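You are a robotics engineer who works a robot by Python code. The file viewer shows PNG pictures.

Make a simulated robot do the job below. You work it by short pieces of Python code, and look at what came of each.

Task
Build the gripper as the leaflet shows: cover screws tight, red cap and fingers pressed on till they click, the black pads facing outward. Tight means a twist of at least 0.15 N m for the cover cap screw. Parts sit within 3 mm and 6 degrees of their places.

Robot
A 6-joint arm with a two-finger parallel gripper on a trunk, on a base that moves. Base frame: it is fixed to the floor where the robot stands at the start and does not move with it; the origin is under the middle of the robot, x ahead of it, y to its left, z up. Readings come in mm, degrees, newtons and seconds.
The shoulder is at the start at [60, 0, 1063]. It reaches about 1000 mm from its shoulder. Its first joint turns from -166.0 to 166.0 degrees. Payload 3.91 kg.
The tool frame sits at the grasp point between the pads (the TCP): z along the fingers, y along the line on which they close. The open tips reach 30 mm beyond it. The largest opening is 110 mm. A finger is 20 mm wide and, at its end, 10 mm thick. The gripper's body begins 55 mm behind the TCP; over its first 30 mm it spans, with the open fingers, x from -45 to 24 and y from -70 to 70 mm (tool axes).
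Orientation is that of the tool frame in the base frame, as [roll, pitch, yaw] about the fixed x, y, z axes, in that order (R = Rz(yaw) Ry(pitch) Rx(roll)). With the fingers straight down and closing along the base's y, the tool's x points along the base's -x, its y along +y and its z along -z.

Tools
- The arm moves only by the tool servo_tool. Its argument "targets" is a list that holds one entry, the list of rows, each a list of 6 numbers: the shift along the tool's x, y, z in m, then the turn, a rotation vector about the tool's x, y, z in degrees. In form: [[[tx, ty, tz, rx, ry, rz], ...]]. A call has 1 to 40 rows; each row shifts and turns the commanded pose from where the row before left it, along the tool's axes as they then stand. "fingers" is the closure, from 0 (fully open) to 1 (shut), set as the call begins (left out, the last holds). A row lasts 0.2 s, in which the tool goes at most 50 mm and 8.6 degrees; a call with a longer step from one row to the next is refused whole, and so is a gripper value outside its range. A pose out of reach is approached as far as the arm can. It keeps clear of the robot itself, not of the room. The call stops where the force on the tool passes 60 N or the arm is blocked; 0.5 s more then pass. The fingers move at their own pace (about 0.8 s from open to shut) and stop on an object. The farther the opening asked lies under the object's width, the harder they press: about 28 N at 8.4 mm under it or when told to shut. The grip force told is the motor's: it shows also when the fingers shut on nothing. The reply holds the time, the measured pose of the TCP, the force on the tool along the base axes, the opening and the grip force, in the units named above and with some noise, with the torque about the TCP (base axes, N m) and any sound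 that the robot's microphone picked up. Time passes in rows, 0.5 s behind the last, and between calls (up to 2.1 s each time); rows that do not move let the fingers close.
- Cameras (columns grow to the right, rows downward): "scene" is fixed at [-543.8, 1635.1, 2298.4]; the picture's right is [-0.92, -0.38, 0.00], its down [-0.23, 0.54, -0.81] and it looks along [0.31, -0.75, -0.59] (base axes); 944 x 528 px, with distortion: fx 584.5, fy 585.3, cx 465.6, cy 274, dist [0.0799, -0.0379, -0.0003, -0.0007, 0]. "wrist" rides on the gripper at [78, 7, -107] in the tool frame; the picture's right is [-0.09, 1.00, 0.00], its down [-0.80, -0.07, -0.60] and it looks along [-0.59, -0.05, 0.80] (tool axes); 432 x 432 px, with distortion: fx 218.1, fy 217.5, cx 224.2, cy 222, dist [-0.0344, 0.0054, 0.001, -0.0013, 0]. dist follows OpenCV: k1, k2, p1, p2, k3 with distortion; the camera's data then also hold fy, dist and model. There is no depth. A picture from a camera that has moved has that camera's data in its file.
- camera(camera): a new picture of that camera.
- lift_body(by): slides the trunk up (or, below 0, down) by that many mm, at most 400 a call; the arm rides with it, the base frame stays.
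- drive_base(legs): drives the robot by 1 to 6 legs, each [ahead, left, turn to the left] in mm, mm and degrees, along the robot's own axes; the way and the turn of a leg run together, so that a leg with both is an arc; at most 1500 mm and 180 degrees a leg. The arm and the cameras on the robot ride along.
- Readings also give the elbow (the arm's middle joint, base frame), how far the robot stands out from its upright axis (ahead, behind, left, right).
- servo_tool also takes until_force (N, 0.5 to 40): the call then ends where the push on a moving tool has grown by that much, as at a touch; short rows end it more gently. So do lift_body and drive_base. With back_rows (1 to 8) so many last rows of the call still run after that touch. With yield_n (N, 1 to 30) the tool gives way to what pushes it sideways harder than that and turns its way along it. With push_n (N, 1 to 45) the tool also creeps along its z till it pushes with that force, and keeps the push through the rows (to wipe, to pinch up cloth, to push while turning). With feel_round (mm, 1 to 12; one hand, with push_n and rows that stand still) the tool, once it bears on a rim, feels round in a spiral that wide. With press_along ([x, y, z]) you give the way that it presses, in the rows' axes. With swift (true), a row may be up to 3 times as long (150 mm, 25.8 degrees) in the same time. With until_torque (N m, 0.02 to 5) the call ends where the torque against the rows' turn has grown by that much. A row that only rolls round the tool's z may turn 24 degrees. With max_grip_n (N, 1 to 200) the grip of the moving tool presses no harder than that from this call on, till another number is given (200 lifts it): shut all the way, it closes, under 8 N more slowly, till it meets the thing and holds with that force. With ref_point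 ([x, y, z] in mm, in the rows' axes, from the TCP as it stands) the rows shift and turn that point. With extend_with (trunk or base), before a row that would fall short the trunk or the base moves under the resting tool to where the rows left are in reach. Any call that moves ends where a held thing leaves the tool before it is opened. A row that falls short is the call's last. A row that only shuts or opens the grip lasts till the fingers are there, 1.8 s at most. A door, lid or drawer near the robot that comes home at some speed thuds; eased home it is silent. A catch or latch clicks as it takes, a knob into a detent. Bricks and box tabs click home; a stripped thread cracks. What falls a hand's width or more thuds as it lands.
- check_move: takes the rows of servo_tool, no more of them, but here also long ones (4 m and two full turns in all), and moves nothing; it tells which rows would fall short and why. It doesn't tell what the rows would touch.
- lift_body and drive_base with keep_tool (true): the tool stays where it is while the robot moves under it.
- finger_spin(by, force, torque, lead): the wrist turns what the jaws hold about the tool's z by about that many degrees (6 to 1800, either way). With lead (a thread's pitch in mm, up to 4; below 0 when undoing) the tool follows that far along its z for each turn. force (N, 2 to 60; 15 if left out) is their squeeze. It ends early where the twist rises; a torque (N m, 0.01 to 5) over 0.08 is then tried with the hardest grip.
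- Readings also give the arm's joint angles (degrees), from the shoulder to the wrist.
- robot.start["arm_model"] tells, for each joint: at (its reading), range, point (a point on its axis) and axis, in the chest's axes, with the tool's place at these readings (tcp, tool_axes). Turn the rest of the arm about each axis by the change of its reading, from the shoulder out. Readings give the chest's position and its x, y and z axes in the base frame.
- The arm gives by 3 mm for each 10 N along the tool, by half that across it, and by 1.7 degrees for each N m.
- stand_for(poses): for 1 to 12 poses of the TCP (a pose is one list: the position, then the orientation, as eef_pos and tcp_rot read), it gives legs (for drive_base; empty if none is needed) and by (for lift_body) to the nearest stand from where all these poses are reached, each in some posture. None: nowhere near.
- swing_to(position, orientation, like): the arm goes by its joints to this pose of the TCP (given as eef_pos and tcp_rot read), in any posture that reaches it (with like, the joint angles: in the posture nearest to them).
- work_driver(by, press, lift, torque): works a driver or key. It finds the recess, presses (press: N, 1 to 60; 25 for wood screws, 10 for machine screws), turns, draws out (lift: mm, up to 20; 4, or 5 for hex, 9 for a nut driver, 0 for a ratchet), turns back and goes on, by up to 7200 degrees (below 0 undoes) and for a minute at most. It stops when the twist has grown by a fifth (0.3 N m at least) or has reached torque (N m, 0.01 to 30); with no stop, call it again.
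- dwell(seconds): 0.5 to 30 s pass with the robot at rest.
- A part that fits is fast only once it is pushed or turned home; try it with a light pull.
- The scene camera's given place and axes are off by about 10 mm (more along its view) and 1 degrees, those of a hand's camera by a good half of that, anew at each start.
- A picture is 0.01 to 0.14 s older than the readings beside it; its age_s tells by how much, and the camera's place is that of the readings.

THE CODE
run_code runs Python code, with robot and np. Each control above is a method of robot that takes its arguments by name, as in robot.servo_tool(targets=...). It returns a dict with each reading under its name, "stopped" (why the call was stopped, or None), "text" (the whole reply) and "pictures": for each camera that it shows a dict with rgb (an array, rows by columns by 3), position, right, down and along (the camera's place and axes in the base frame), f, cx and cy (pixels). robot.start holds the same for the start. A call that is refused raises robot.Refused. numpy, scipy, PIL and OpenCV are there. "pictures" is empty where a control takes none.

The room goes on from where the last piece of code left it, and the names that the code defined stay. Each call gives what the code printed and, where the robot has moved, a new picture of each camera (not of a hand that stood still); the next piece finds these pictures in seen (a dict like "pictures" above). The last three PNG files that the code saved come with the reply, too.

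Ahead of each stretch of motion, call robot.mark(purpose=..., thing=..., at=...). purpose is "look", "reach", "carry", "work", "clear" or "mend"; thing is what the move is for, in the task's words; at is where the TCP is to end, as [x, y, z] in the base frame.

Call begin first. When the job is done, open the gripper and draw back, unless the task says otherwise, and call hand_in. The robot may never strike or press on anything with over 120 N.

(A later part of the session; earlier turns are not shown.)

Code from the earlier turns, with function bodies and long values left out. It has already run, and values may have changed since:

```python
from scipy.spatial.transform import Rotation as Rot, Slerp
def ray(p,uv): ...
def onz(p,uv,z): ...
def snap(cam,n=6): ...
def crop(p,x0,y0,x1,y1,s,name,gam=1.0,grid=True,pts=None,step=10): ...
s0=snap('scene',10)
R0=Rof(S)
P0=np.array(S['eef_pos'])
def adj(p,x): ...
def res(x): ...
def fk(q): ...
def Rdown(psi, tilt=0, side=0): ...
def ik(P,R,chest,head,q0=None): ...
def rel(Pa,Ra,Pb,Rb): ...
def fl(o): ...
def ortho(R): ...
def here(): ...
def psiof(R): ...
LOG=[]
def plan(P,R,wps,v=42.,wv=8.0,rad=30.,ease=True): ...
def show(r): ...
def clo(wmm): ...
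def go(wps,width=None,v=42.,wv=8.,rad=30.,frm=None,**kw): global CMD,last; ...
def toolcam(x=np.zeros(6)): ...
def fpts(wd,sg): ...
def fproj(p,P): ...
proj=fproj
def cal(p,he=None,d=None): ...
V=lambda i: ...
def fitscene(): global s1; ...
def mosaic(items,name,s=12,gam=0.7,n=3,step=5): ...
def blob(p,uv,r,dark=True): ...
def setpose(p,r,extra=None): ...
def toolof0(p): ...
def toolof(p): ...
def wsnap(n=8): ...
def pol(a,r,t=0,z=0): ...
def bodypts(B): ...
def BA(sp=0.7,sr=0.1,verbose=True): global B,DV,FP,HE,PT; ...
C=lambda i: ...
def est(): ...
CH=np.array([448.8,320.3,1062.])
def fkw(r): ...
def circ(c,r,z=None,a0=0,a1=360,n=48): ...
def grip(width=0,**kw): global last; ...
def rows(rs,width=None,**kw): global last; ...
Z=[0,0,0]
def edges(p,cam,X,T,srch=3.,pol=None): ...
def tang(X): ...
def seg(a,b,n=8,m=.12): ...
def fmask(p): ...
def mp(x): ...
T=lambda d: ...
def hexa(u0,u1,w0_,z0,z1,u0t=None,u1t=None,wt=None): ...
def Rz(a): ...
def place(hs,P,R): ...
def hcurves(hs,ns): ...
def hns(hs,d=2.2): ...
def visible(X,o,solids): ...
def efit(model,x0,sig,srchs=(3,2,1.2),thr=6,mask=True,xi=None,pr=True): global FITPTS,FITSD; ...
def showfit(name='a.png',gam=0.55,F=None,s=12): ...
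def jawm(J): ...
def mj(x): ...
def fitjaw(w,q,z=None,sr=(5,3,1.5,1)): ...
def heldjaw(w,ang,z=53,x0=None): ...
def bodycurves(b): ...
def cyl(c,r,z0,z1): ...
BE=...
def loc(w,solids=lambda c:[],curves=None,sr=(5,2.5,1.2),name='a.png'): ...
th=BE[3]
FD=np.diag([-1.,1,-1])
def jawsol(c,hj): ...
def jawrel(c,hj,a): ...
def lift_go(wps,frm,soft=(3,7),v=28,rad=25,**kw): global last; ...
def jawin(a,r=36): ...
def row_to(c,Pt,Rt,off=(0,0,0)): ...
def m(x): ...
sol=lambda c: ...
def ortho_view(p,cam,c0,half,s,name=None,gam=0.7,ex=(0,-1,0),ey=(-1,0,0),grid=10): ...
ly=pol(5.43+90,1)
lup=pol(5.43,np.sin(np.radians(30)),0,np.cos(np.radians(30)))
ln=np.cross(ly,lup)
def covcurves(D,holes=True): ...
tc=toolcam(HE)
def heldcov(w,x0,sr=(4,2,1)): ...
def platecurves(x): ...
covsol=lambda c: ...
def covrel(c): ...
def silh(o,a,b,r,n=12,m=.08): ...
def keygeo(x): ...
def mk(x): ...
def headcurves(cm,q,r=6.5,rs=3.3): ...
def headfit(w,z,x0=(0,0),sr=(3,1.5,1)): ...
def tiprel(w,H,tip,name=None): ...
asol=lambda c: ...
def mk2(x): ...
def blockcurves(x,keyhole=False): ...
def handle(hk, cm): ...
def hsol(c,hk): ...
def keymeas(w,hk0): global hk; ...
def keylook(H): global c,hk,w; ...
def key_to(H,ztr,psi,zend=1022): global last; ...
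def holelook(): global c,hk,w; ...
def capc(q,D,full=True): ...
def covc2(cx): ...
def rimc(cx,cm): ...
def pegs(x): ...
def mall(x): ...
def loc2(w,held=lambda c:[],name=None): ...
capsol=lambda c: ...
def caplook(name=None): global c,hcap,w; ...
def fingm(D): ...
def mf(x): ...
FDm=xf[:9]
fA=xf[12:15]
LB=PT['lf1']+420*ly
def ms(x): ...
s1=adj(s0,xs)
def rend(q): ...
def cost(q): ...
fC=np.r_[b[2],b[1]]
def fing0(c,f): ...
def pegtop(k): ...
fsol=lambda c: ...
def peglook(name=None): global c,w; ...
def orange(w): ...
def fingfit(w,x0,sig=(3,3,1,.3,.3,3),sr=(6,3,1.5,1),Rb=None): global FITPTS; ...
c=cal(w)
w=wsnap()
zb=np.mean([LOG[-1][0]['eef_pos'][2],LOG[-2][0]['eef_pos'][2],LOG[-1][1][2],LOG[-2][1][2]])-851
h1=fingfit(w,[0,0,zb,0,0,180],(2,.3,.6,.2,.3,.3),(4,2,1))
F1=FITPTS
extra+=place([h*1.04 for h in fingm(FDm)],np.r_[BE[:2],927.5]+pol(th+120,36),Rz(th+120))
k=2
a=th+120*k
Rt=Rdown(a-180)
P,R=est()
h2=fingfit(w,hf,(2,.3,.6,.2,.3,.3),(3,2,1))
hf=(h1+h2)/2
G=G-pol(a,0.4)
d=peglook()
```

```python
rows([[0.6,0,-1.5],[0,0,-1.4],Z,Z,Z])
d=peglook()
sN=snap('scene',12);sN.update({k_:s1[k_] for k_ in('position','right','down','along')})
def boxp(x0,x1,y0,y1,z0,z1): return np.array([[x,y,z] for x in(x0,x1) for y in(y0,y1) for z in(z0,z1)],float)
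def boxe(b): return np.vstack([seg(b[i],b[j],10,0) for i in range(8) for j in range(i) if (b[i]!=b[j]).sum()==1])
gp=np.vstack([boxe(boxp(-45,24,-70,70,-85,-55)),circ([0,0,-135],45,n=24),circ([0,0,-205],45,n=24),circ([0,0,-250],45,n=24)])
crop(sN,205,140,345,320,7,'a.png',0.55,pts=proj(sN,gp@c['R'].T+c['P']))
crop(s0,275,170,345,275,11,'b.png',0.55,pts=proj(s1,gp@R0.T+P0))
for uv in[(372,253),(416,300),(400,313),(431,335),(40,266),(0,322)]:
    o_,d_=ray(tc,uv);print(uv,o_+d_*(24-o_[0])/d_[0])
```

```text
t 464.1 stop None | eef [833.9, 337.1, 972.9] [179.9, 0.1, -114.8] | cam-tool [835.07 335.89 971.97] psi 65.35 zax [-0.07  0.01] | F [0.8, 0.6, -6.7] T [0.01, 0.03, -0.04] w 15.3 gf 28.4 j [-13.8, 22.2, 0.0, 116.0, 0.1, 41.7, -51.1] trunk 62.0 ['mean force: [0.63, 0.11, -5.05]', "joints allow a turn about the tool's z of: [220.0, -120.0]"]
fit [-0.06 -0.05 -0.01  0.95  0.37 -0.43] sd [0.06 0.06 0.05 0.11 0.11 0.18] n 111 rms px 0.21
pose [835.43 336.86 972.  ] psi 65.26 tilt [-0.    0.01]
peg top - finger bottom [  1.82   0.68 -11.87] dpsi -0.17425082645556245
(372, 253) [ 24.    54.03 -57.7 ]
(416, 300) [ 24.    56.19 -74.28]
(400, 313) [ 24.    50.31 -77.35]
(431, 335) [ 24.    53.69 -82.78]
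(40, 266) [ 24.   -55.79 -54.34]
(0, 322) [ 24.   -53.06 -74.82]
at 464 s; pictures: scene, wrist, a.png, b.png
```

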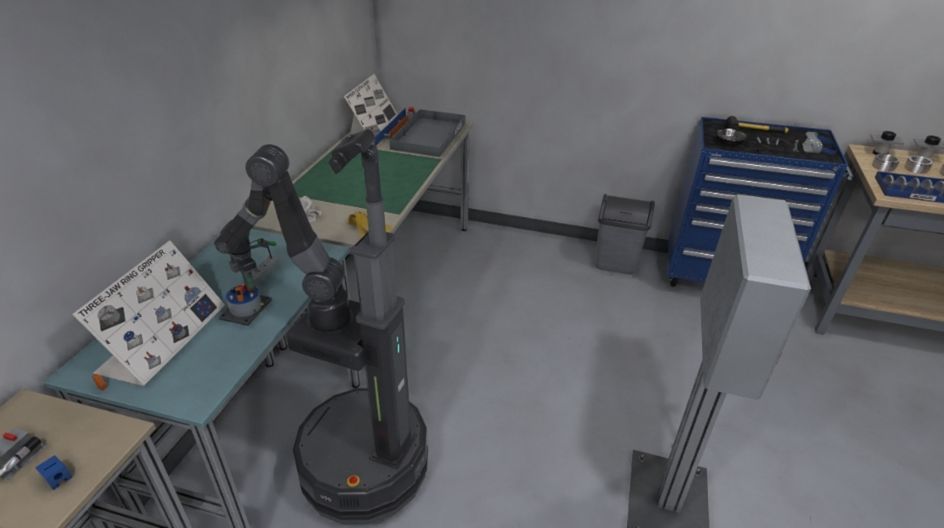

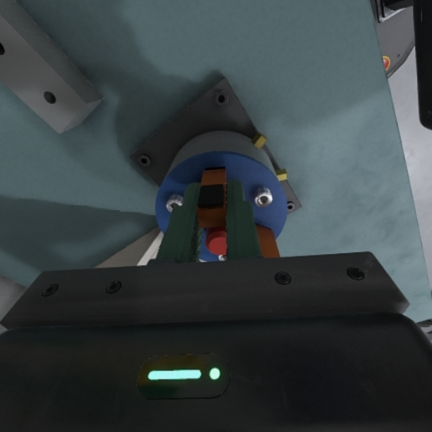

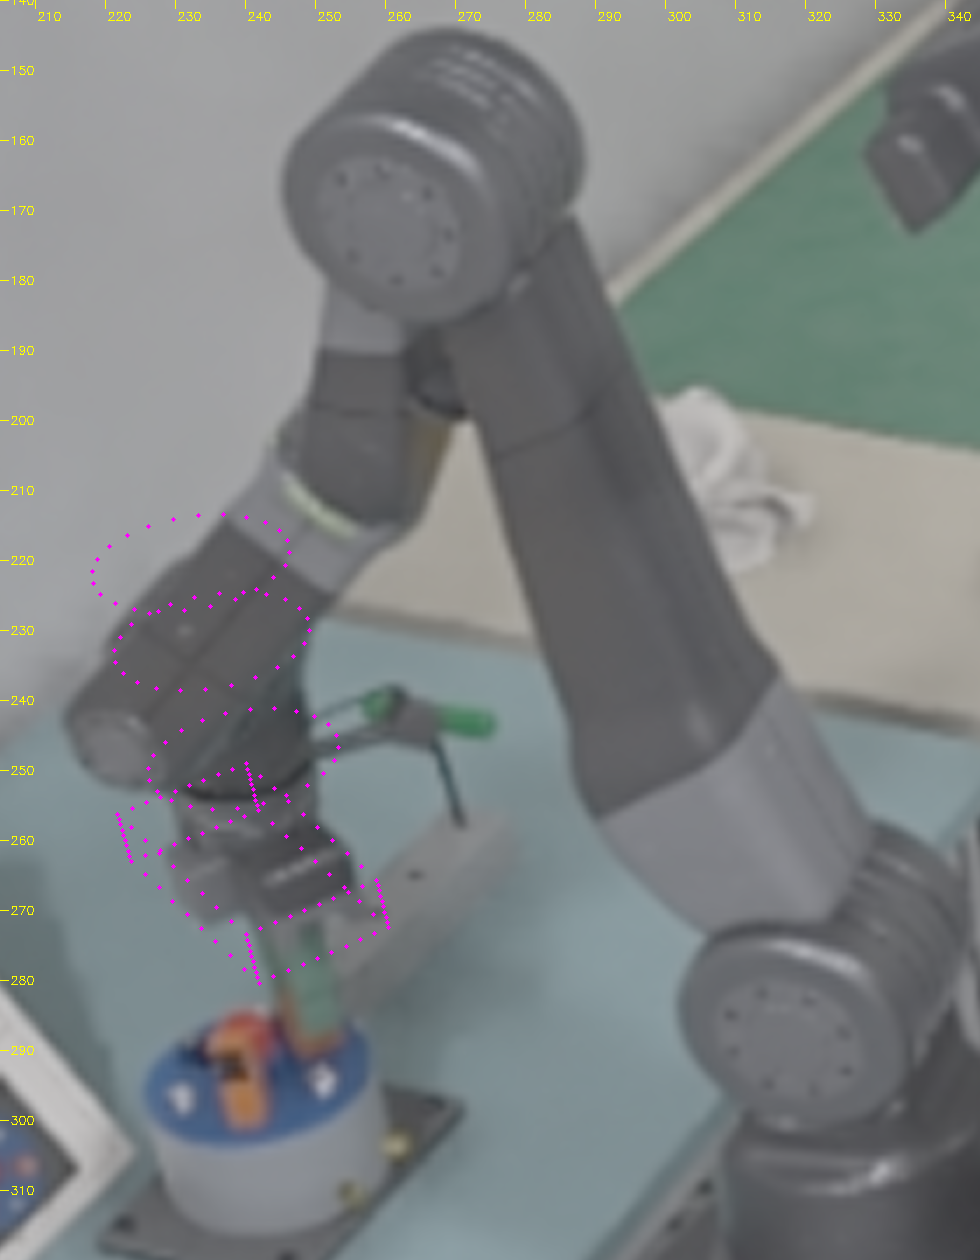

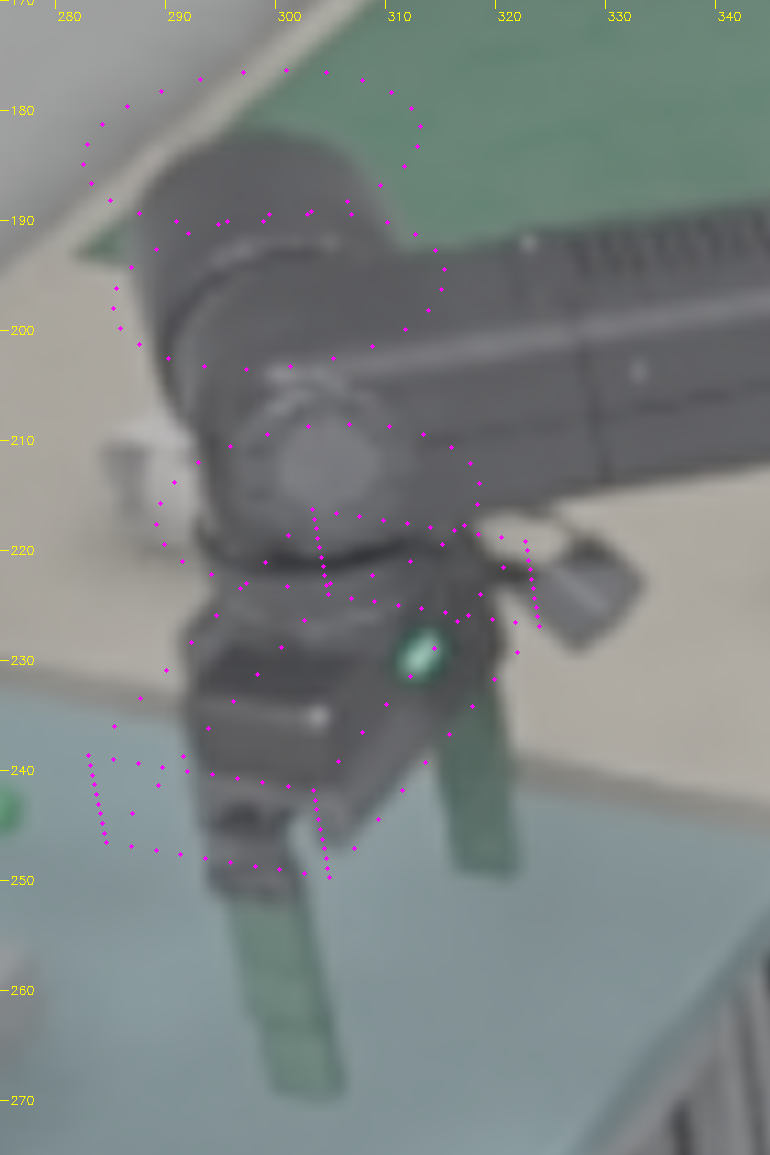

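```python
def gridbox(x0,x1,y0,y1,z0,z1,d=8):
    return np.array(np.meshgrid(*[np.linspace(a_,b_,int((b_-a_)/d)+2) for a_,b_ in((x0,x1),(y0,y1),(z0,z1))])).reshape(3,-1).T
HP=np.vstack([gridbox(-45,24,-62,62,-118,-55),gridbox(-10,10,-38,38,-55,30),gridbox(62,108,-15,35,-140,-88),gridbox(24,80,-15,30,-150,-125)]+[circ([0,0,z],42,n=20) for z in range(-250,-110,10)])
def dleaf(X):
    q=X-PT['lf1'];u=q@ly;v=q@lup;n_=q@ln
    return np.sqrt((u-np.clip(u,0,421.5))**2+(v-np.clip(v,0,299))**2+np.clip(abs(n_)-3,0,None)**2)
def clear(P,R,chest):
    q,e=ik(P,R,chest,0.42);qq=np.zeros(7);qq[[0,1,3,4,5,6]]=q;pts=fk(qq)[2]@Rz(.42).T+chest
    ax=np.cross(pts[3]-pts[1],[0,0,1.]);ax/=np.linalg.norm(ax);fw=pts[5]-ax*((pts[5]-pts[4])@ax)
    arm=min(dleaf(seg(pts[4],fw,30,0)).min()-45,dleaf(seg(pts[1],pts[3],30,0)).min()-60,dleaf(seg(pts[3],pts[4],10,0)).min()-55)
    return round(dleaf(HP@R.T+P).min()),round(arm),np.round(q),e
def Cpose(f,side,zb=43.,piv=20.,back=0):
    R=Rdown(f[2],0,-side);return np.array([f[0],f[1],851+piv])-R[:,2]*(zb-piv+back),R
ch2=CH+[-8,90,0]
for phi in(-30,-15,0):
  for side in(0,10,15,20):
    P,R=Cpose(np.r_[fC[:2],phi],side);print(phi,side,P,clear(P,R,ch2))
print(onz(C(23),(100,134.5),851),onz(C(23),(400,100),851))
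```

```text
-30 0 [1006.38  853.87  894.  ] (0, 61, array([-46.,  64.,  51.,  -0.,  65.,  77.]), np.float64(0.0))
-30 10 [1008.38  857.33  893.65] (9, 71, array([-47.,  69.,  40.,  -2.,  80.,  78.]), np.float64(0.0))
-30 15 [1009.36  859.03  893.22] (20, 74, array([-47.,  73.,  34.,  -3.,  88.,  78.]), np.float64(0.0))
-30 20 [1010.32  860.69  892.61] (31, 75, array([-48.,  76.,  27.,  -4.,  96.,  78.]), np.float64(0.0))
-15 0 [1006.38  853.87  894.  ] (0, 61, array([-46.,  64.,  51.,  -0.,  65.,  62.]), np.float64(0.0))
-15 10 [1007.42  857.73  893.65] (10, 79, array([-48.,  69.,  42.,  -5.,  78.,  65.]), np.float64(0.0))
-15 15 [1007.92  859.62  893.22] (19, 86, array([-49.,  72.,  37.,  -7.,  85.,  65.]), np.float64(0.0))
-15 20 [1008.42  861.47  892.61] (26, 91, array([-49.,  75.,  31.,  -8.,  92.,  66.]), np.float64(0.0))
0 0 [1006.38  853.87  894.  ] (0, 61, array([-46.,  64.,  51.,  -0.,  65.,  47.]), np.float64(0.0))
0 10 [1006.38  857.87  893.65] (6, 86, array([-49.,  68.,  44.,  -7.,  76.,  51.]), np.float64(0.0))
0 15 [1006.38  859.83  893.22] (15, 96, array([-50.,  70.,  40., -10.,  81.,  52.]), np.float64(0.0))
0 20 [1006.38  861.74  892.61] (23, 104, array([-50.,  73.,  36., -12.,  87.,  53.]), np.float64(0.0))
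[677.37 245.35 851.  ] [657.56 457.44 851.  ]
at 464 s; pictures: none, as the robot has not moved
```

```python
robot.mark(purpose='clear',thing='finger',at=[G[0],G[1],1030])
rows([[0,0,1.6],Z,Z],width=32)
P,R=est()
lift_go([([P[0],P[1],1028],Rdown(65)),([P[0]+10,P[1]+50,1050],Rdown(35))],(P,R),soft=(10,),v=30,rad=10)
w=wsnap();iFin=w['i'];c=cal(w)
crop(w,90,70,300,260,5.5,'a.png',0.7)
robot.mark(purpose='reach',thing='finger',at=[fC[0],fC[1]+6,893])
last=robot.drive_base(legs=[[-9,90,0]]);show(last);print(last['chest position'],last['robot x, y, heading'])
w=wsnap()
```

```text
t 464.8 stop None | eef [834.9, 336.0, 973.3] [179.9, 0.1, -114.8] | cam-tool [834.62 337.28 972.8 ] psi 65.31 zax [-0.06  0.12] | F [-0.2, -0.3, -0.5] T [-0.01, 0.02, 0.01] w 32.3 gf 0.0 j [-13.8, 22.1, 0.0, 115.9, 0.1, 41.8, -51.1] trunk 62.0 ['mean force: [-0.01, 0.15, -0.37]', "joints allow a turn about the tool's z of: [220.0, -120.0]"]
t 466.9 stop None | eef [844.7, 384.9, 1050.5] [-179.9, 0.0, -145.0] | cam-tool [ 845.95  385.11 1050.93] psi 35.03 zax [0.09 0.04] | F [0.5, 1.3, 0.1] T [-0.03, -0.01, 0.02] w 32.3 gf 0.1 j [-21.5, 14.5, 0.0, 108.1, -0.1, 57.3, -13.0] trunk 62.0 ["joints allow a turn about the tool's z of: [180.0, -160.0]"]
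t 468.3 stop None | eef [835.2, 478.1, 1050.2] [-179.8, 0.0, -144.7] | cam-tool [ 835.65  478.87 1048.34] psi 35.39 zax [0.   0.06] | F [-0.1, -0.7, 0.5] T [-0.01, 0.02, 0.0] w 32.3 gf 0.1 j [-21.5, 14.5, 0.0, 108.2, 0.0, 57.2, -13.2] trunk 62.0 []
[439.3, 412.1, 1062.4] [442.5, 412.3, 0.6]
at 468 s; pictures: scene, wrist, a.png
```

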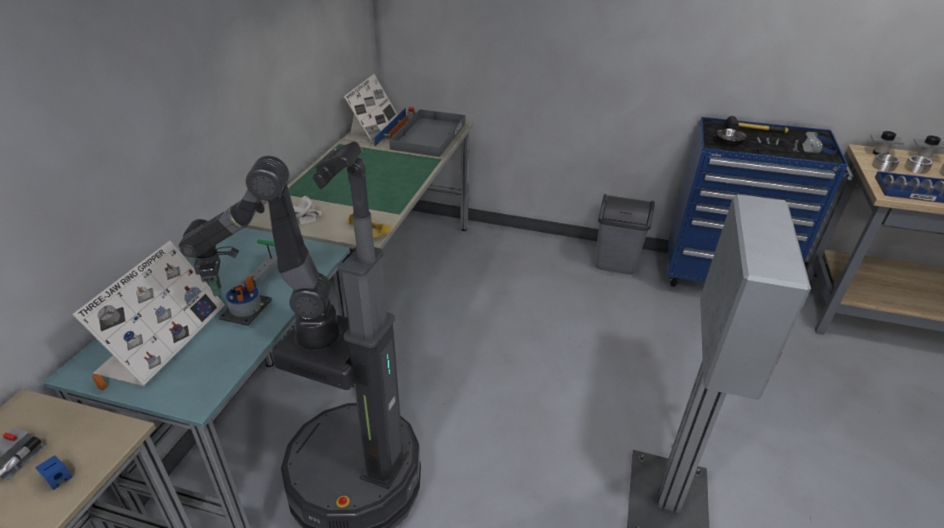

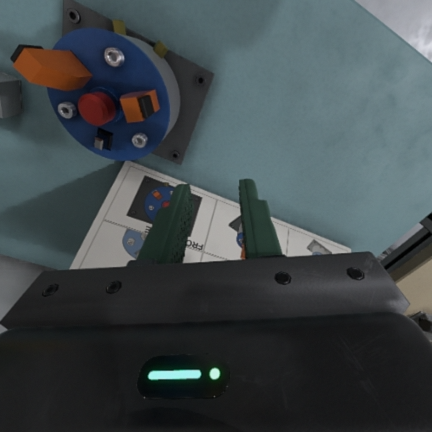

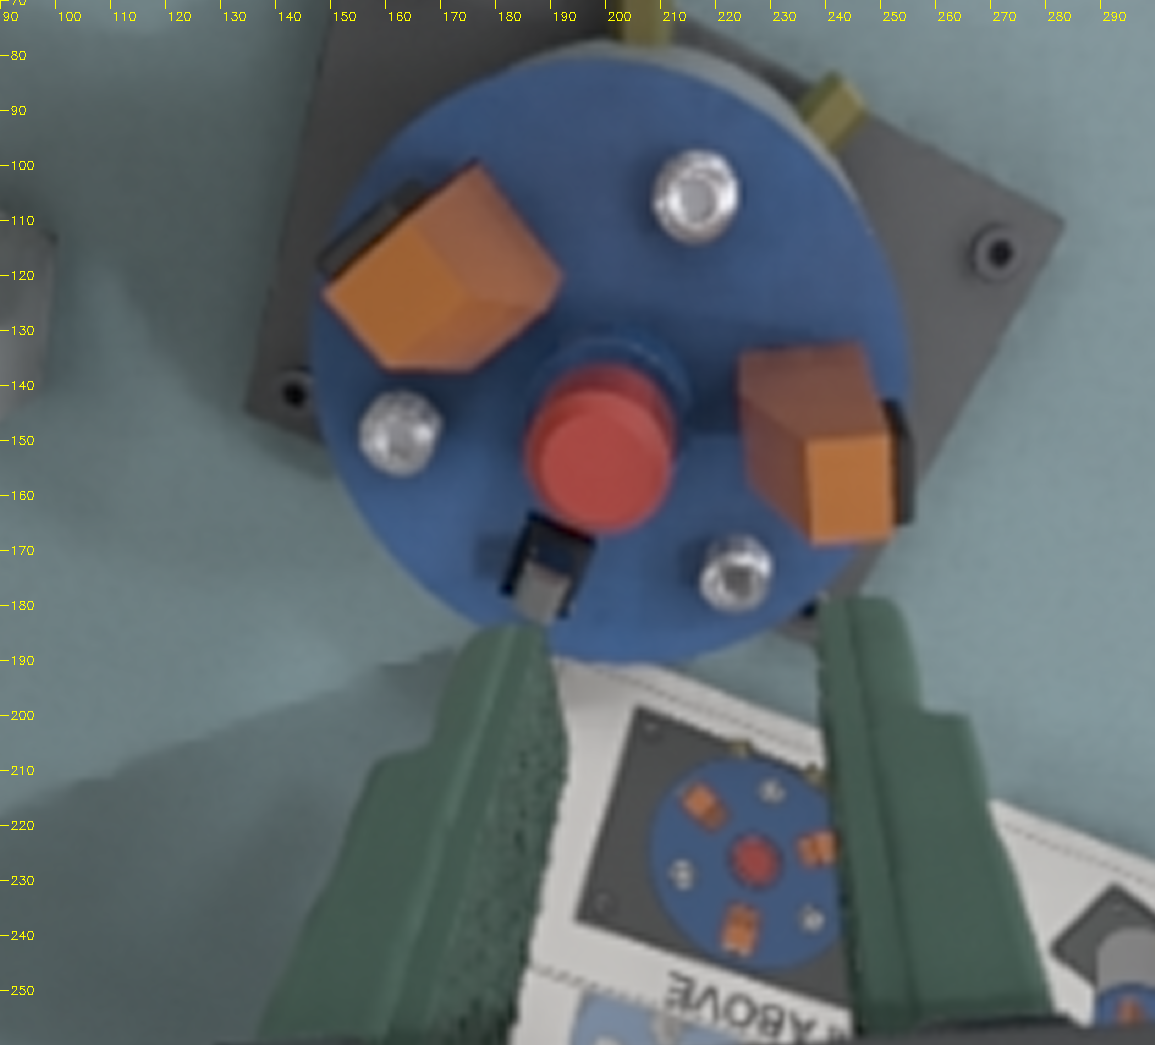

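```python
ch2=np.array([439.8,412.8,1062.])
def pathcheck(P,R,wps,**kw):
    rs=plan(P,R,wps,**kw);out=[];P=P.copy();R=R.copy()
    for r_ in rs:
        P=P+R@np.array(r_[:3])*1000;R=R@Rot.from_rotvec(np.radians(r_[3:])).as_matrix();cl=clear(P,R,ch2);out.append((cl[0],cl[1],int(cl[2][2])))
    ck=robot.check_move(targets=[rs])['text'];print(out,ck);return min(min(o[:2]) for o in out),'every row' in ck
P,R=est();Pp,Rp=Cpose(fC,16,back=62);print(Pp)
wp=[([868,880,1005],Rp),(Pp+[-25,8,6],Rp),(Pp+[-8,2,0],Rp)]
m,okk=pathcheck(P,R,wp,v=32,rad=40)
if m>=22 and okk:
    go(wp,frm=(P,R),v=32,rad=40,width=46)
    w=wsnap();c=cal(w)
    crop(w,130,90,300,260,6,'a.png',0.7,pts=proj(c,np.vstack(place(fingm(FDm),[fC[0],fC[1],851],Rz(fC[2])))))
    crop(w,0,0,432,280,3,'b.png',0.7,pts=proj(c,seg(LB,LB+150*lup,16,0)),step=20)
```

```text
[1012.45  876.5   952.71]
[(129, 243, 108), (125, 242, 106), (121, 239, 104), (117, 236, 102), (113, 231, 99), (110, 226, 96), (106, 221, 92), (98, 214, 88), (90, 208, 83), (81, 206, 78), (78, 207, 72), (80, 213, 66), (83, 219, 60), (76, 216, 54), (56, 200, 49), (35, 176, 44), (19, 154, 39), (24, 131, 32), (24, 118, 30)] every row is in reach
at 468 s; pictures: scene, wrist
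```

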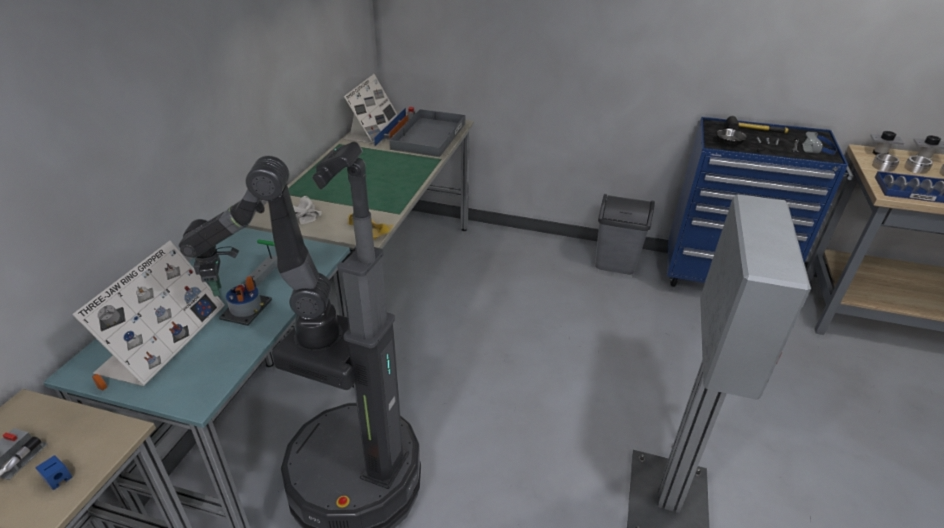

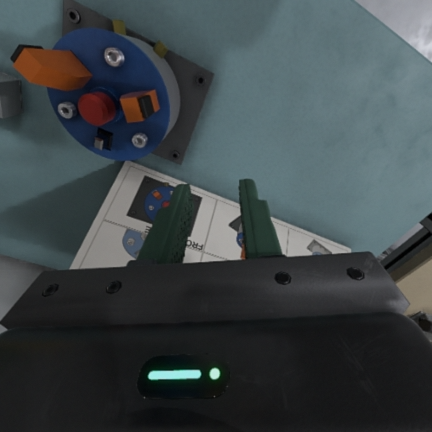

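```python
P,R=est();Pp,Rp=Cpose(fC,16,back=62)
print(P,Pp,Rp.round(3),fC)
for wp in ([([868,900,1005],Rp),(Pp+[-25,22,6],Rp),(Pp+[-8,4,0],Rp)],
           [([860,905,1005],Rp),(Pp+[-30,22,6],Rp),(Pp+[-8,6,0],Rp)],
           [([860,905,1005],Rp),(Pp+[-8,10,0],Rp)]):
    print(pathcheck(P,R,wp,v=32,rad=40))
print(clear(Pp,Rp,ch2),clear(Pp+[-8,4,0],Rp,ch2),clear(*Cpose(fC,16),ch2))
```

```text
[ 835.42  478.48 1049.27] [1012.45  876.5   952.71] [[-0.97  0.25 -0.07]
 [ 0.26  0.93 -0.27]
 [ 0.   -0.28 -0.96]] [1006.38  853.87  -15.  ]
[(129, 243, 108), (125, 242, 106), (121, 240, 104), (117, 236, 102), (114, 232, 99), (110, 228, 96), (106, 222, 92), (101, 217, 88), (93, 211, 84), (84, 208, 79), (81, 210, 73), (82, 215, 67), (86, 223, 61), (89, 230, 54), (81, 224, 48), (63, 204, 44), (42, 180, 39), (34, 156, 33), (33, 132, 29), (26, 119, 30)] every row is in reach
(26, True)
[(130, 244, 108), (126, 243, 106), (122, 241, 105), (119, 238, 102), (116, 235, 99), (112, 231, 96), (109, 226, 92), (104, 220, 88), (96, 215, 84), (89, 214, 79), (86, 216, 73), (88, 222, 67), (94, 232, 60), (97, 238, 54), (88, 230, 48), (67, 208, 44), (46, 183, 39), (35, 159, 34), (33, 133, 30), (28, 120, 29)] every row is in reach
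(28, True)
[(130, 244, 108), (126, 243, 106), (122, 241, 105), (119, 238, 102), (116, 235, 100), (113, 231, 96), (109, 226, 93), (104, 221, 88), (97, 215, 84), (89, 214, 79), (86, 216, 73), (88, 222, 67), (93, 231, 61), (97, 238, 54), (89, 231, 49), (68, 209, 45), (45, 184, 41), (28, 159, 37), (29, 134, 31), (32, 122, 28)] every row is in reach
(28, True)
(25, 111, array([-49.,  71.,  29.,  -7.,  95.,  65.]), np.float64(0.0)) (26, 119, array([-50.,  70.,  30.,  -7.,  95.,  66.]), np.float64(0.0)) (20, 87, array([-49.,  72.,  36.,  -7.,  86.,  65.]), np.float64(0.0))
at 468 s; pictures: scene, wrist
```

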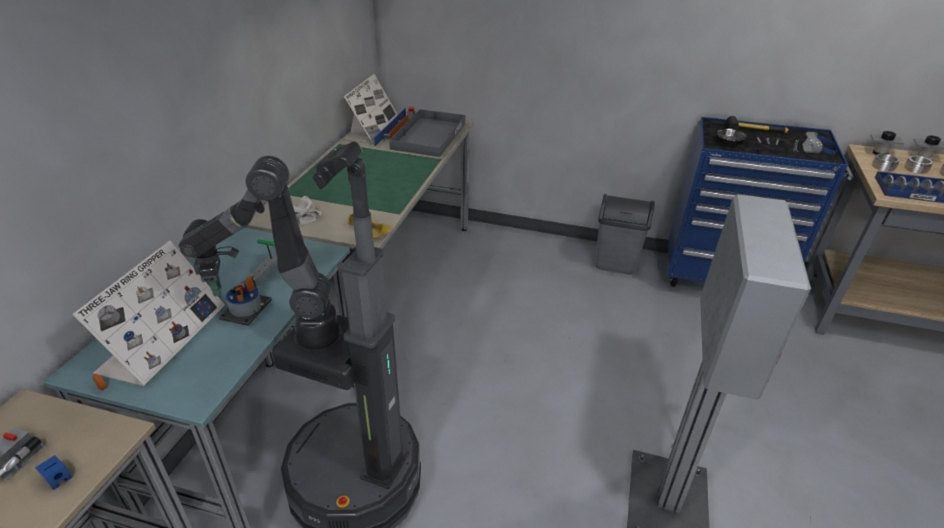

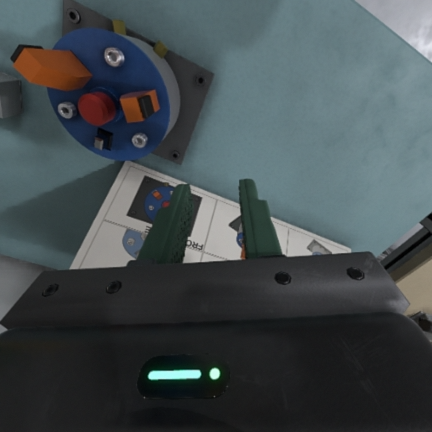

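```python
wp=[([860,905,1005],Rp),(Pp+[-30,22,6],Rp),(Pp+[-8,6,0],Rp)]
robot.mark(purpose="reach",thing="third finger",at=[float(v) for v in Cpose(fC,16)[0]])
go(wp,frm=(P,R),v=32,rad=40,width=46)
w=wsnap();c=cal(w);print(c['P'],c['R'].round(3))
print(fing0(c,fC))
print(FDm,FD)
```

```text
t 473.4 stop None | eef [1002.6, 881.7, 954.7] [-163.9, 0.2, 164.7] | cam-tool [1002.42  880.88  953.52] psi -15.18 zax [ -4.06 -15.2 ] | F [-0.5, 0.1, 0.7] T [-0.02, -0.02, 0.01] w 46.1 gf 0.1 j [-49.7, 69.6, 0.0, 30.8, -6.7, 94.0, 66.0] trunk 62.0 ["joints allow a turn about the tool's z of: [100.0, -230.0]"]
[1002.51  881.29  954.11] [[-0.96  0.25 -0.07]
 [ 0.26  0.93 -0.27]
 [-0.   -0.28 -0.96]]
[-10.71   4.02 106.15  16.02   0.06   0.27]
[10.87  7.95 23.27 51.43 11.99  3.45  6.48 31.   50.36] [[-1.  0.  0.]
 [ 0.  1.  0.]
 [ 0.  0. -1.]]
at 473 s; pictures: scene, wrist
```

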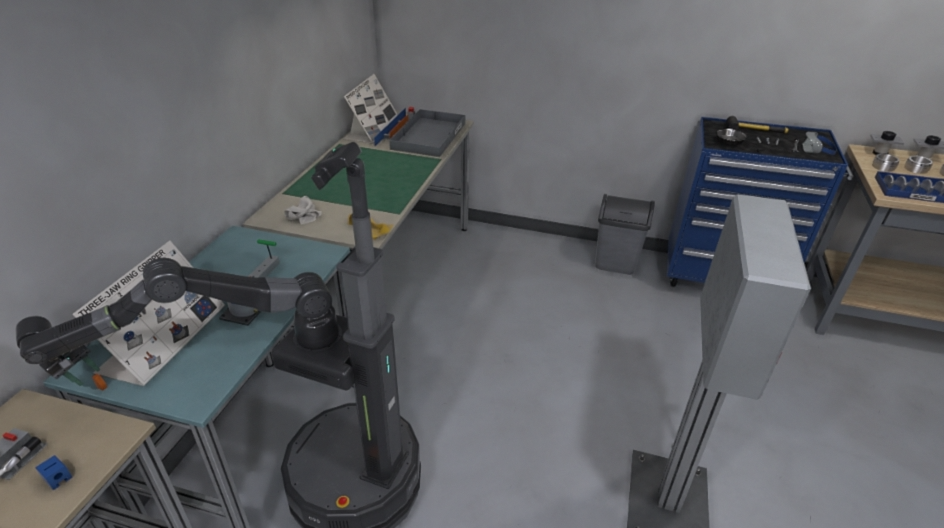

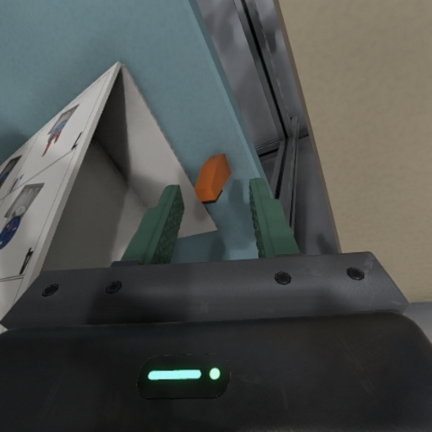

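```python
x0=fing0(c,fC)
geo=lambda x:place(fingm(FDm),x[:3],FD@Rot.from_euler('xyz',x[3:],degrees=True).as_matrix())
crop(w,165,135,275,245,8,'b.png',gam=.7,pts=proj(tc,np.vstack(geo(x0))))
hf=fingfit(w,x0,(4,4,.7,.1,.1,6));showfit(s=16,gam=.7)
print(c['P']+c['R']@hf[:3])
```

```text
finger [ -9.21   1.63 106.08  16.06  -0.01   5.32] sd [0.28 0.15 0.6  0.1  0.1  1.02] 54
[1004.34  852.08  851.72]
at 473 s; pictures: b.png, a.png
```

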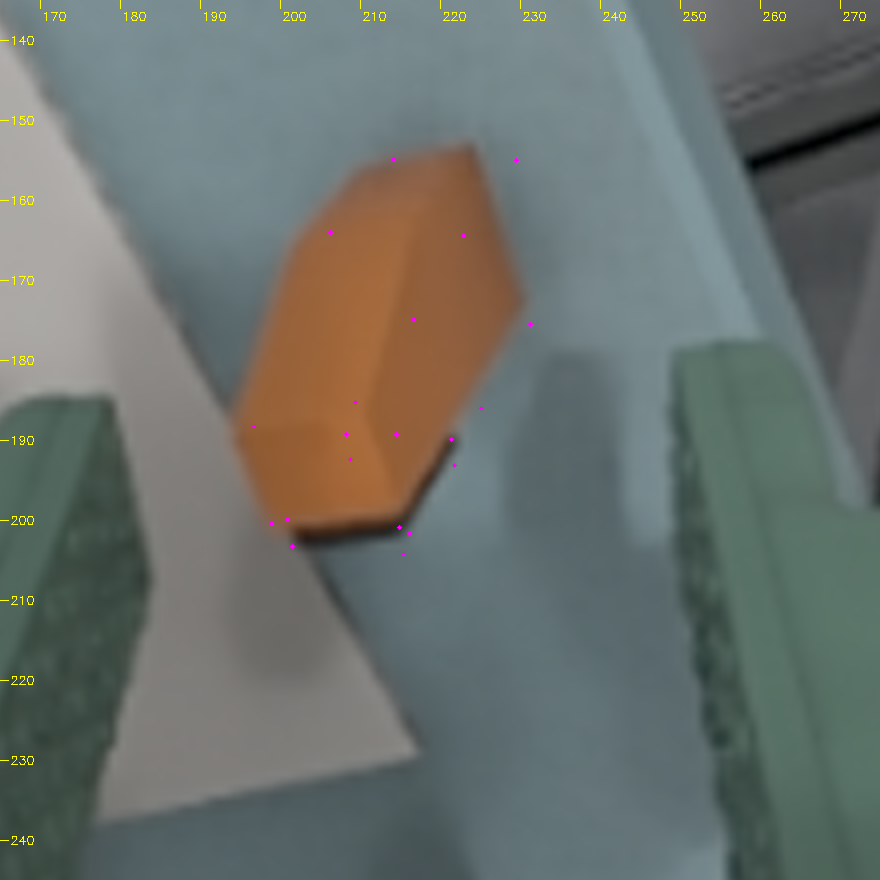

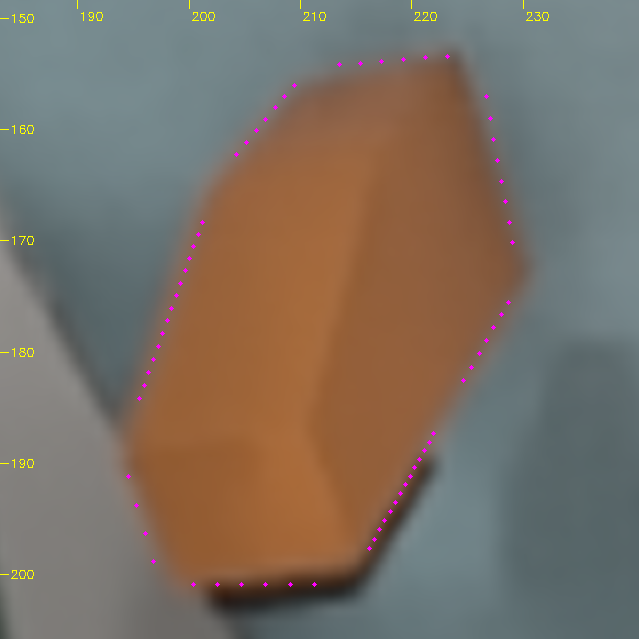

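```python
Rb=c['R'].T@Rz(fC[2])
res=[]
for y0 in (-12,-6,0,6):
    x=fingfit(w,[-9.2,1.6,106.3,0,0,y0],(3,3,.7,.2,.2,8),(3,2,1.5,1),Rb=Rb);res.append(x);print(c['P']+c['R']@x[:3])
x=fingfit(w,res[1],(3,3,.7,.2,.2,8),(2,1.5,1),Rb=Rb);showfit(s=16,gam=.7)
geo2=lambda x:place(fingm(FDm),x[:3],Rb@Rot.from_euler('xyz',x[3:],degrees=True).as_matrix())
crop(w,180,145,245,210,14,'b.png',gam=.7,pts=proj(tc,np.vstack(geo2(x))))
# leaflet check
E=np.array([PT['lf1']+ly*u+lup*v for u in (0,421.5) for v in np.linspace(0,299,16)])
crop(w,0,0,432,432,2.2,'c.png',gam=.7,pts=[p for p in proj(c,E) if abs(p).max()<1000],step=50)
```

```text
finger [ -9.76   1.47 106.08   0.05   0.    11.55] sd [0.23 0.11 0.47 0.17 0.16 1.13] 63
[1004.83  851.78  851.77]
finger [ -9.77   1.47 106.09   0.06  -0.    11.92] sd [0.23 0.11 0.47 0.17 0.16 1.12] 63
[1004.83  851.77  851.76]
finger [ -9.75   1.47 106.07   0.06  -0.    11.91] sd [0.23 0.11 0.47 0.17 0.16 1.13] 63
[1004.82  851.79  851.77]
finger [ -9.77   1.46 106.08   0.06  -0.    12.13] sd [0.23 0.11 0.47 0.17 0.16 1.14] 63
[1004.83  851.77  851.77]
finger [ -9.73   1.49 106.02   0.1    0.    12.34] sd [0.23 0.11 0.47 0.17 0.16 1.15] 63
at 473 s; pictures: a.png, b.png, c.png
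```

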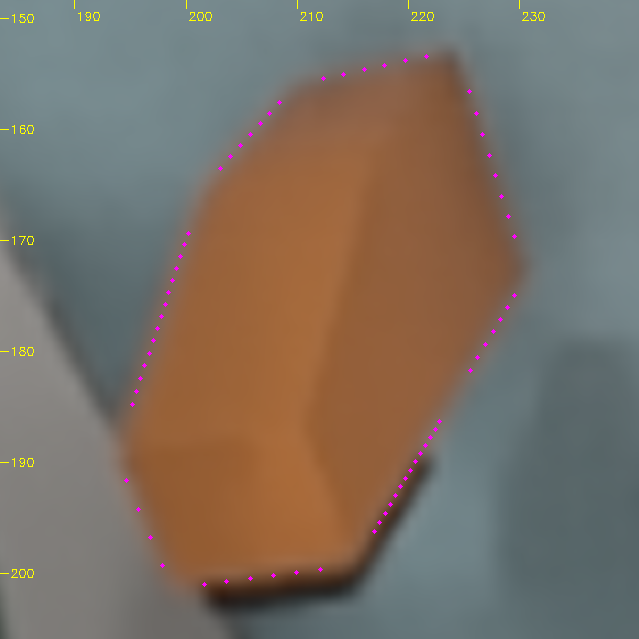

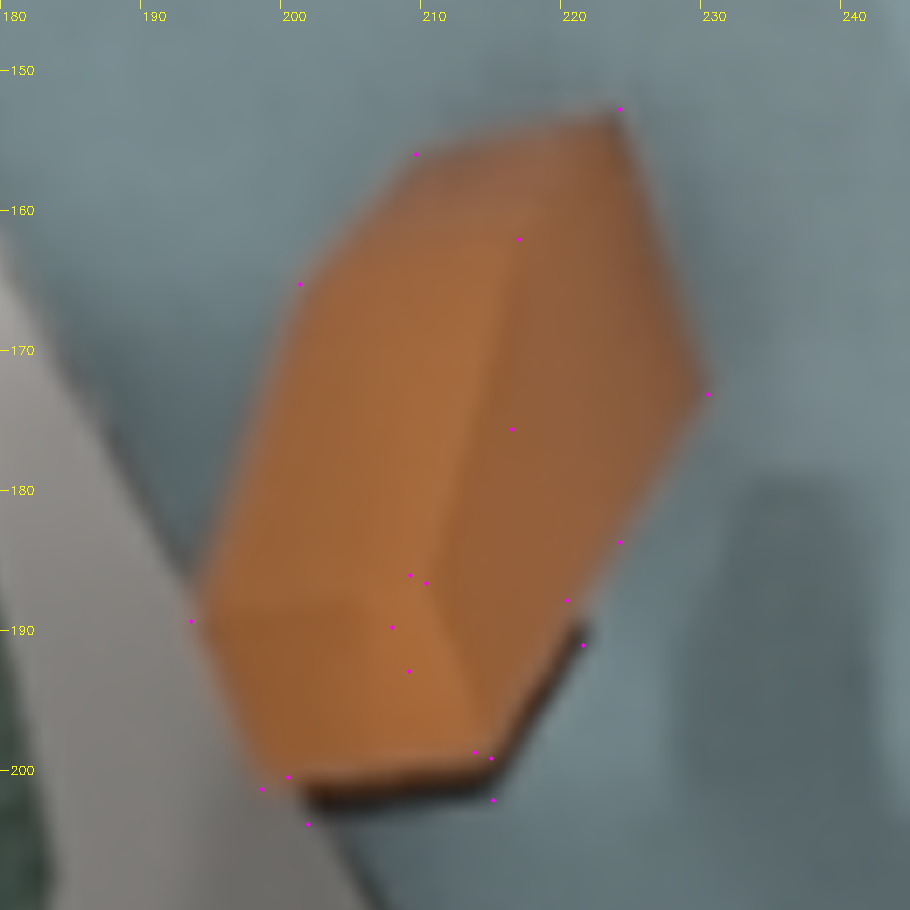

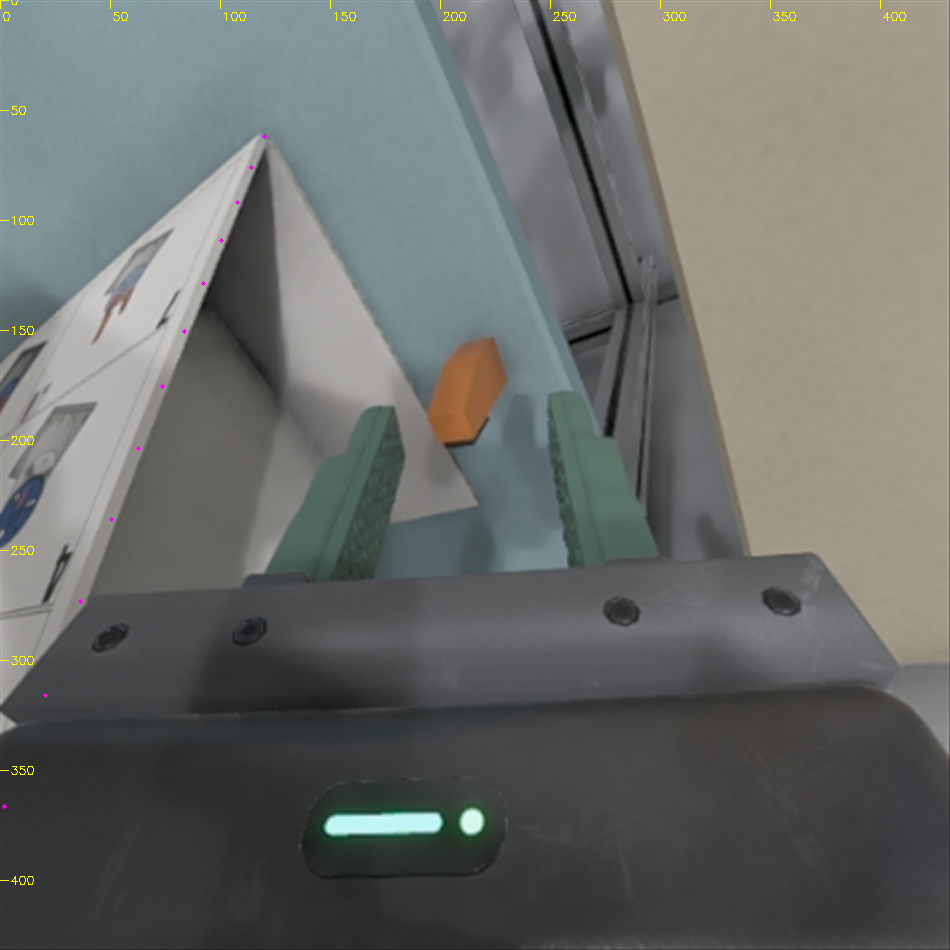

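```python
pb=c['P']+c['R']@x[:3];fC=np.array([pb[0],pb[1],-15+x[5]]);print(fC)
print(HP.shape,HP.min(0),HP.max(0))
for ps in (fC[2],fC[2]-5):
  for s in (8,10,12,14,16,18):
    Pg,Rg=Cpose([fC[0],fC[1],ps],s);dl=dleaf(HP@Rg.T+Pg);print(round(ps),s,Pg,clear(Pg,Rg,ch2)[:3],HP[dl.argmin()])
sc=snap('scene');crop(sc,0,280,160,410,6,'a.png',gam=.6,pts=proj(s1,HP@c['R'].T+c['P'])[::3])
crop(sc,0,280,160,410,6,'b.png',gam=.6)
```

```text
[1004.8   851.82   -2.66]
(3101, 3) [ -45.  -62. -250.] [108.  62.  30.]
-3 8 [1004.95  855.02  893.78] (1, 81, array([-48.,  67.,  46.,  -5.,  73.,  53.])) [  24.    -62.   -102.25]
-3 10 [1004.99  855.81  893.65] (4, 85, array([-48.,  68.,  45.,  -6.,  76.,  53.])) [ 24.   -62.   -94.38]
-3 12 [1005.02  856.6   893.5 ] (8, 89, array([-49.,  69.,  43.,  -8.,  78.,  54.])) [ 24.  -62.  -86.5]
-3 14 [1005.06  857.38  893.32] (12, 93, array([-49.,  70.,  42.,  -9.,  80.,  54.])) [ 24.  -62.  -86.5]
-3 16 [1005.1   858.15  893.11] (15, 96, array([-49.,  71.,  40., -10.,  82.,  55.])) [ 24.   -62.   -78.62]
-3 18 [1005.13  858.92  892.87] (18, 99, array([-50.,  72.,  38., -11.,  85.,  55.])) [ 24.   -62.   -70.75]
-8 8 [1005.23  854.99  893.78] (2, 79, array([-48.,  67.,  46.,  -5.,  74.,  57.])) [  16.33  -62.   -102.25]
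-8 10 [1005.34  855.78  893.65] (5, 83, array([-48.,  68.,  44.,  -6.,  77.,  58.])) [ 24.  -62.  -86.5]
-8 12 [1005.44  856.56  893.5 ] (9, 86, array([-48.,  69.,  42.,  -7.,  79.,  58.])) [ 24.   -62.   -78.62]
-8 14 [1005.54  857.34  893.32] (13, 90, array([-49.,  70.,  40.,  -8.,  81.,  59.])) [ 24.   -62.   -78.62]
-8 16 [1005.65  858.1   893.11] (16, 93, array([-49.,  71.,  39.,  -9.,  84.,  59.])) [ 24.   -62.   -70.75]
-8 18 [1005.75  858.87  892.87] (19, 95, array([-49.,  72.,  37., -10.,  86.,  59.])) [ 24.   -62.   -62.88]
at 473 s; pictures: a.png, b.png
```

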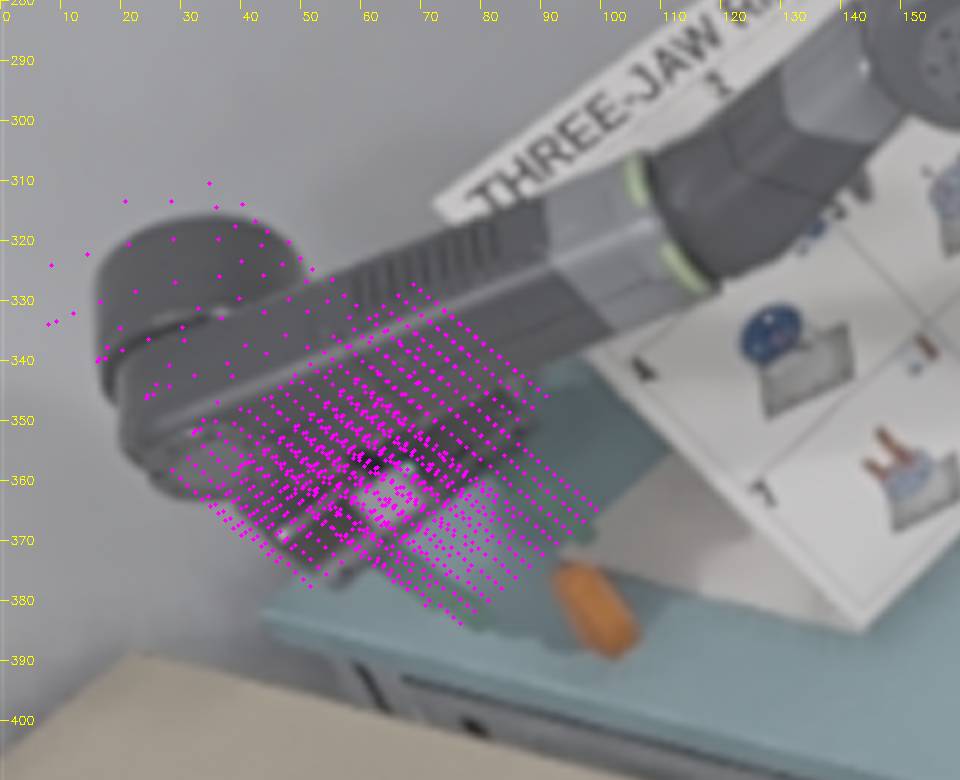

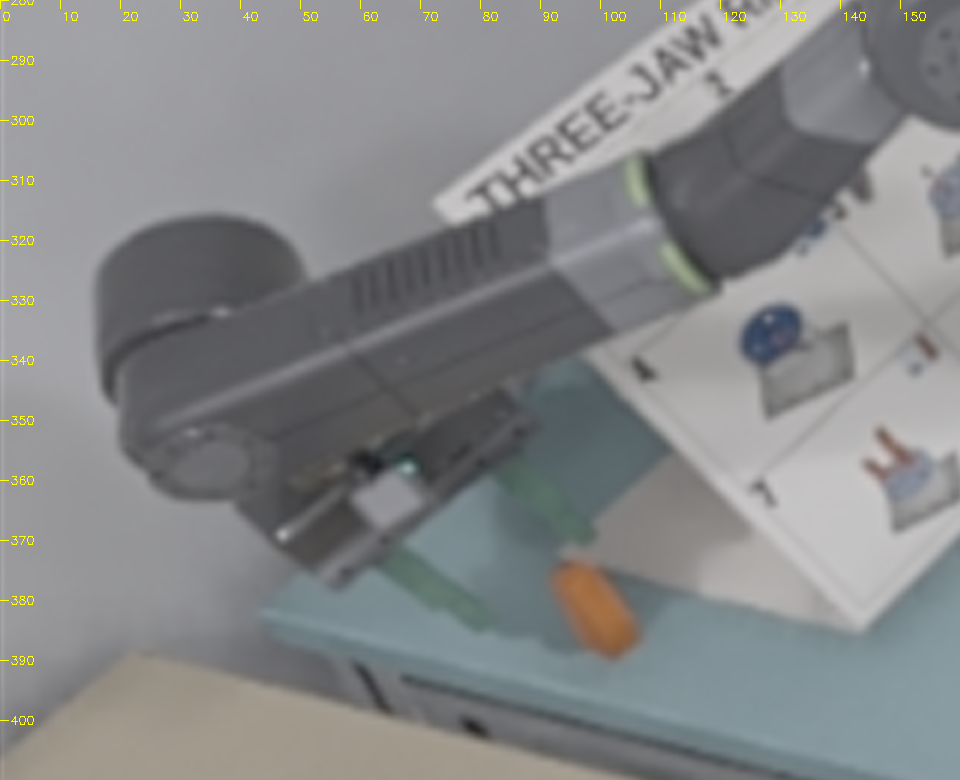

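```python
P,R=est();Pg,Rg=Cpose(fC,16,zb=44.5,piv=10)
wp=[(Pg-Rg[:,2]*42,Rg),(Pg,Rg)]
ok=pathcheck(P,R,wp,v=12,rad=8);print(Pg,ok)
if ok[0]>=15 and ok[1]:
    robot.mark(purpose="reach",thing="third finger",at=[float(v) for v in Pg])
    go(wp,frm=(P,R),v=12,rad=8,width=50)
    w=wsnap();c=cal(w);Rb=c['R'].T@Rz(fC[2])
    x=fingfit(w,np.r_[c['R'].T@(np.r_[fC[:2],851.5]-c['P']),0,0,0],(3,3,.7,.2,.2,4),(5,3,1.5,1),Rb=Rb);showfit(s=12,gam=.7)
    print(c['P'],c['P']+c['R']@x[:3])
```

```text
[(26, 120, 31), (23, 118, 34), (20, 115, 36), (18, 110, 37), (18, 105, 38), (17, 101, 39), (18, 98, 39)] every row is in reach
[1005.24  861.32  894.16] (17, True)
t 475.3 stop None | eef [1007.8, 861.2, 893.9] [-164.1, -0.3, 177.5] | cam-tool [1008.58  859.93  893.96] psi -2.38 zax [ -0.96 -15.64] | F [0.3, 0.2, 0.8] T [0.01, 0.0, -0.01] w 50.4 gf 0.1 j [-49.1, 70.6, 0.0, 39.4, -9.5, 82.8, 54.4] trunk 62.0 ["joints allow a turn about the tool's z of: [110.0, -220.0]"]
finger [ 1.72  2.96 43.17  0.08 -0.02  0.41] sd [0.19 0.08 0.31 0.15 0.17 0.6 ] 59
[1008.19  860.57  893.93] [1005.85  851.69  851.61]
at 475 s; pictures: scene, wrist, a.png
```

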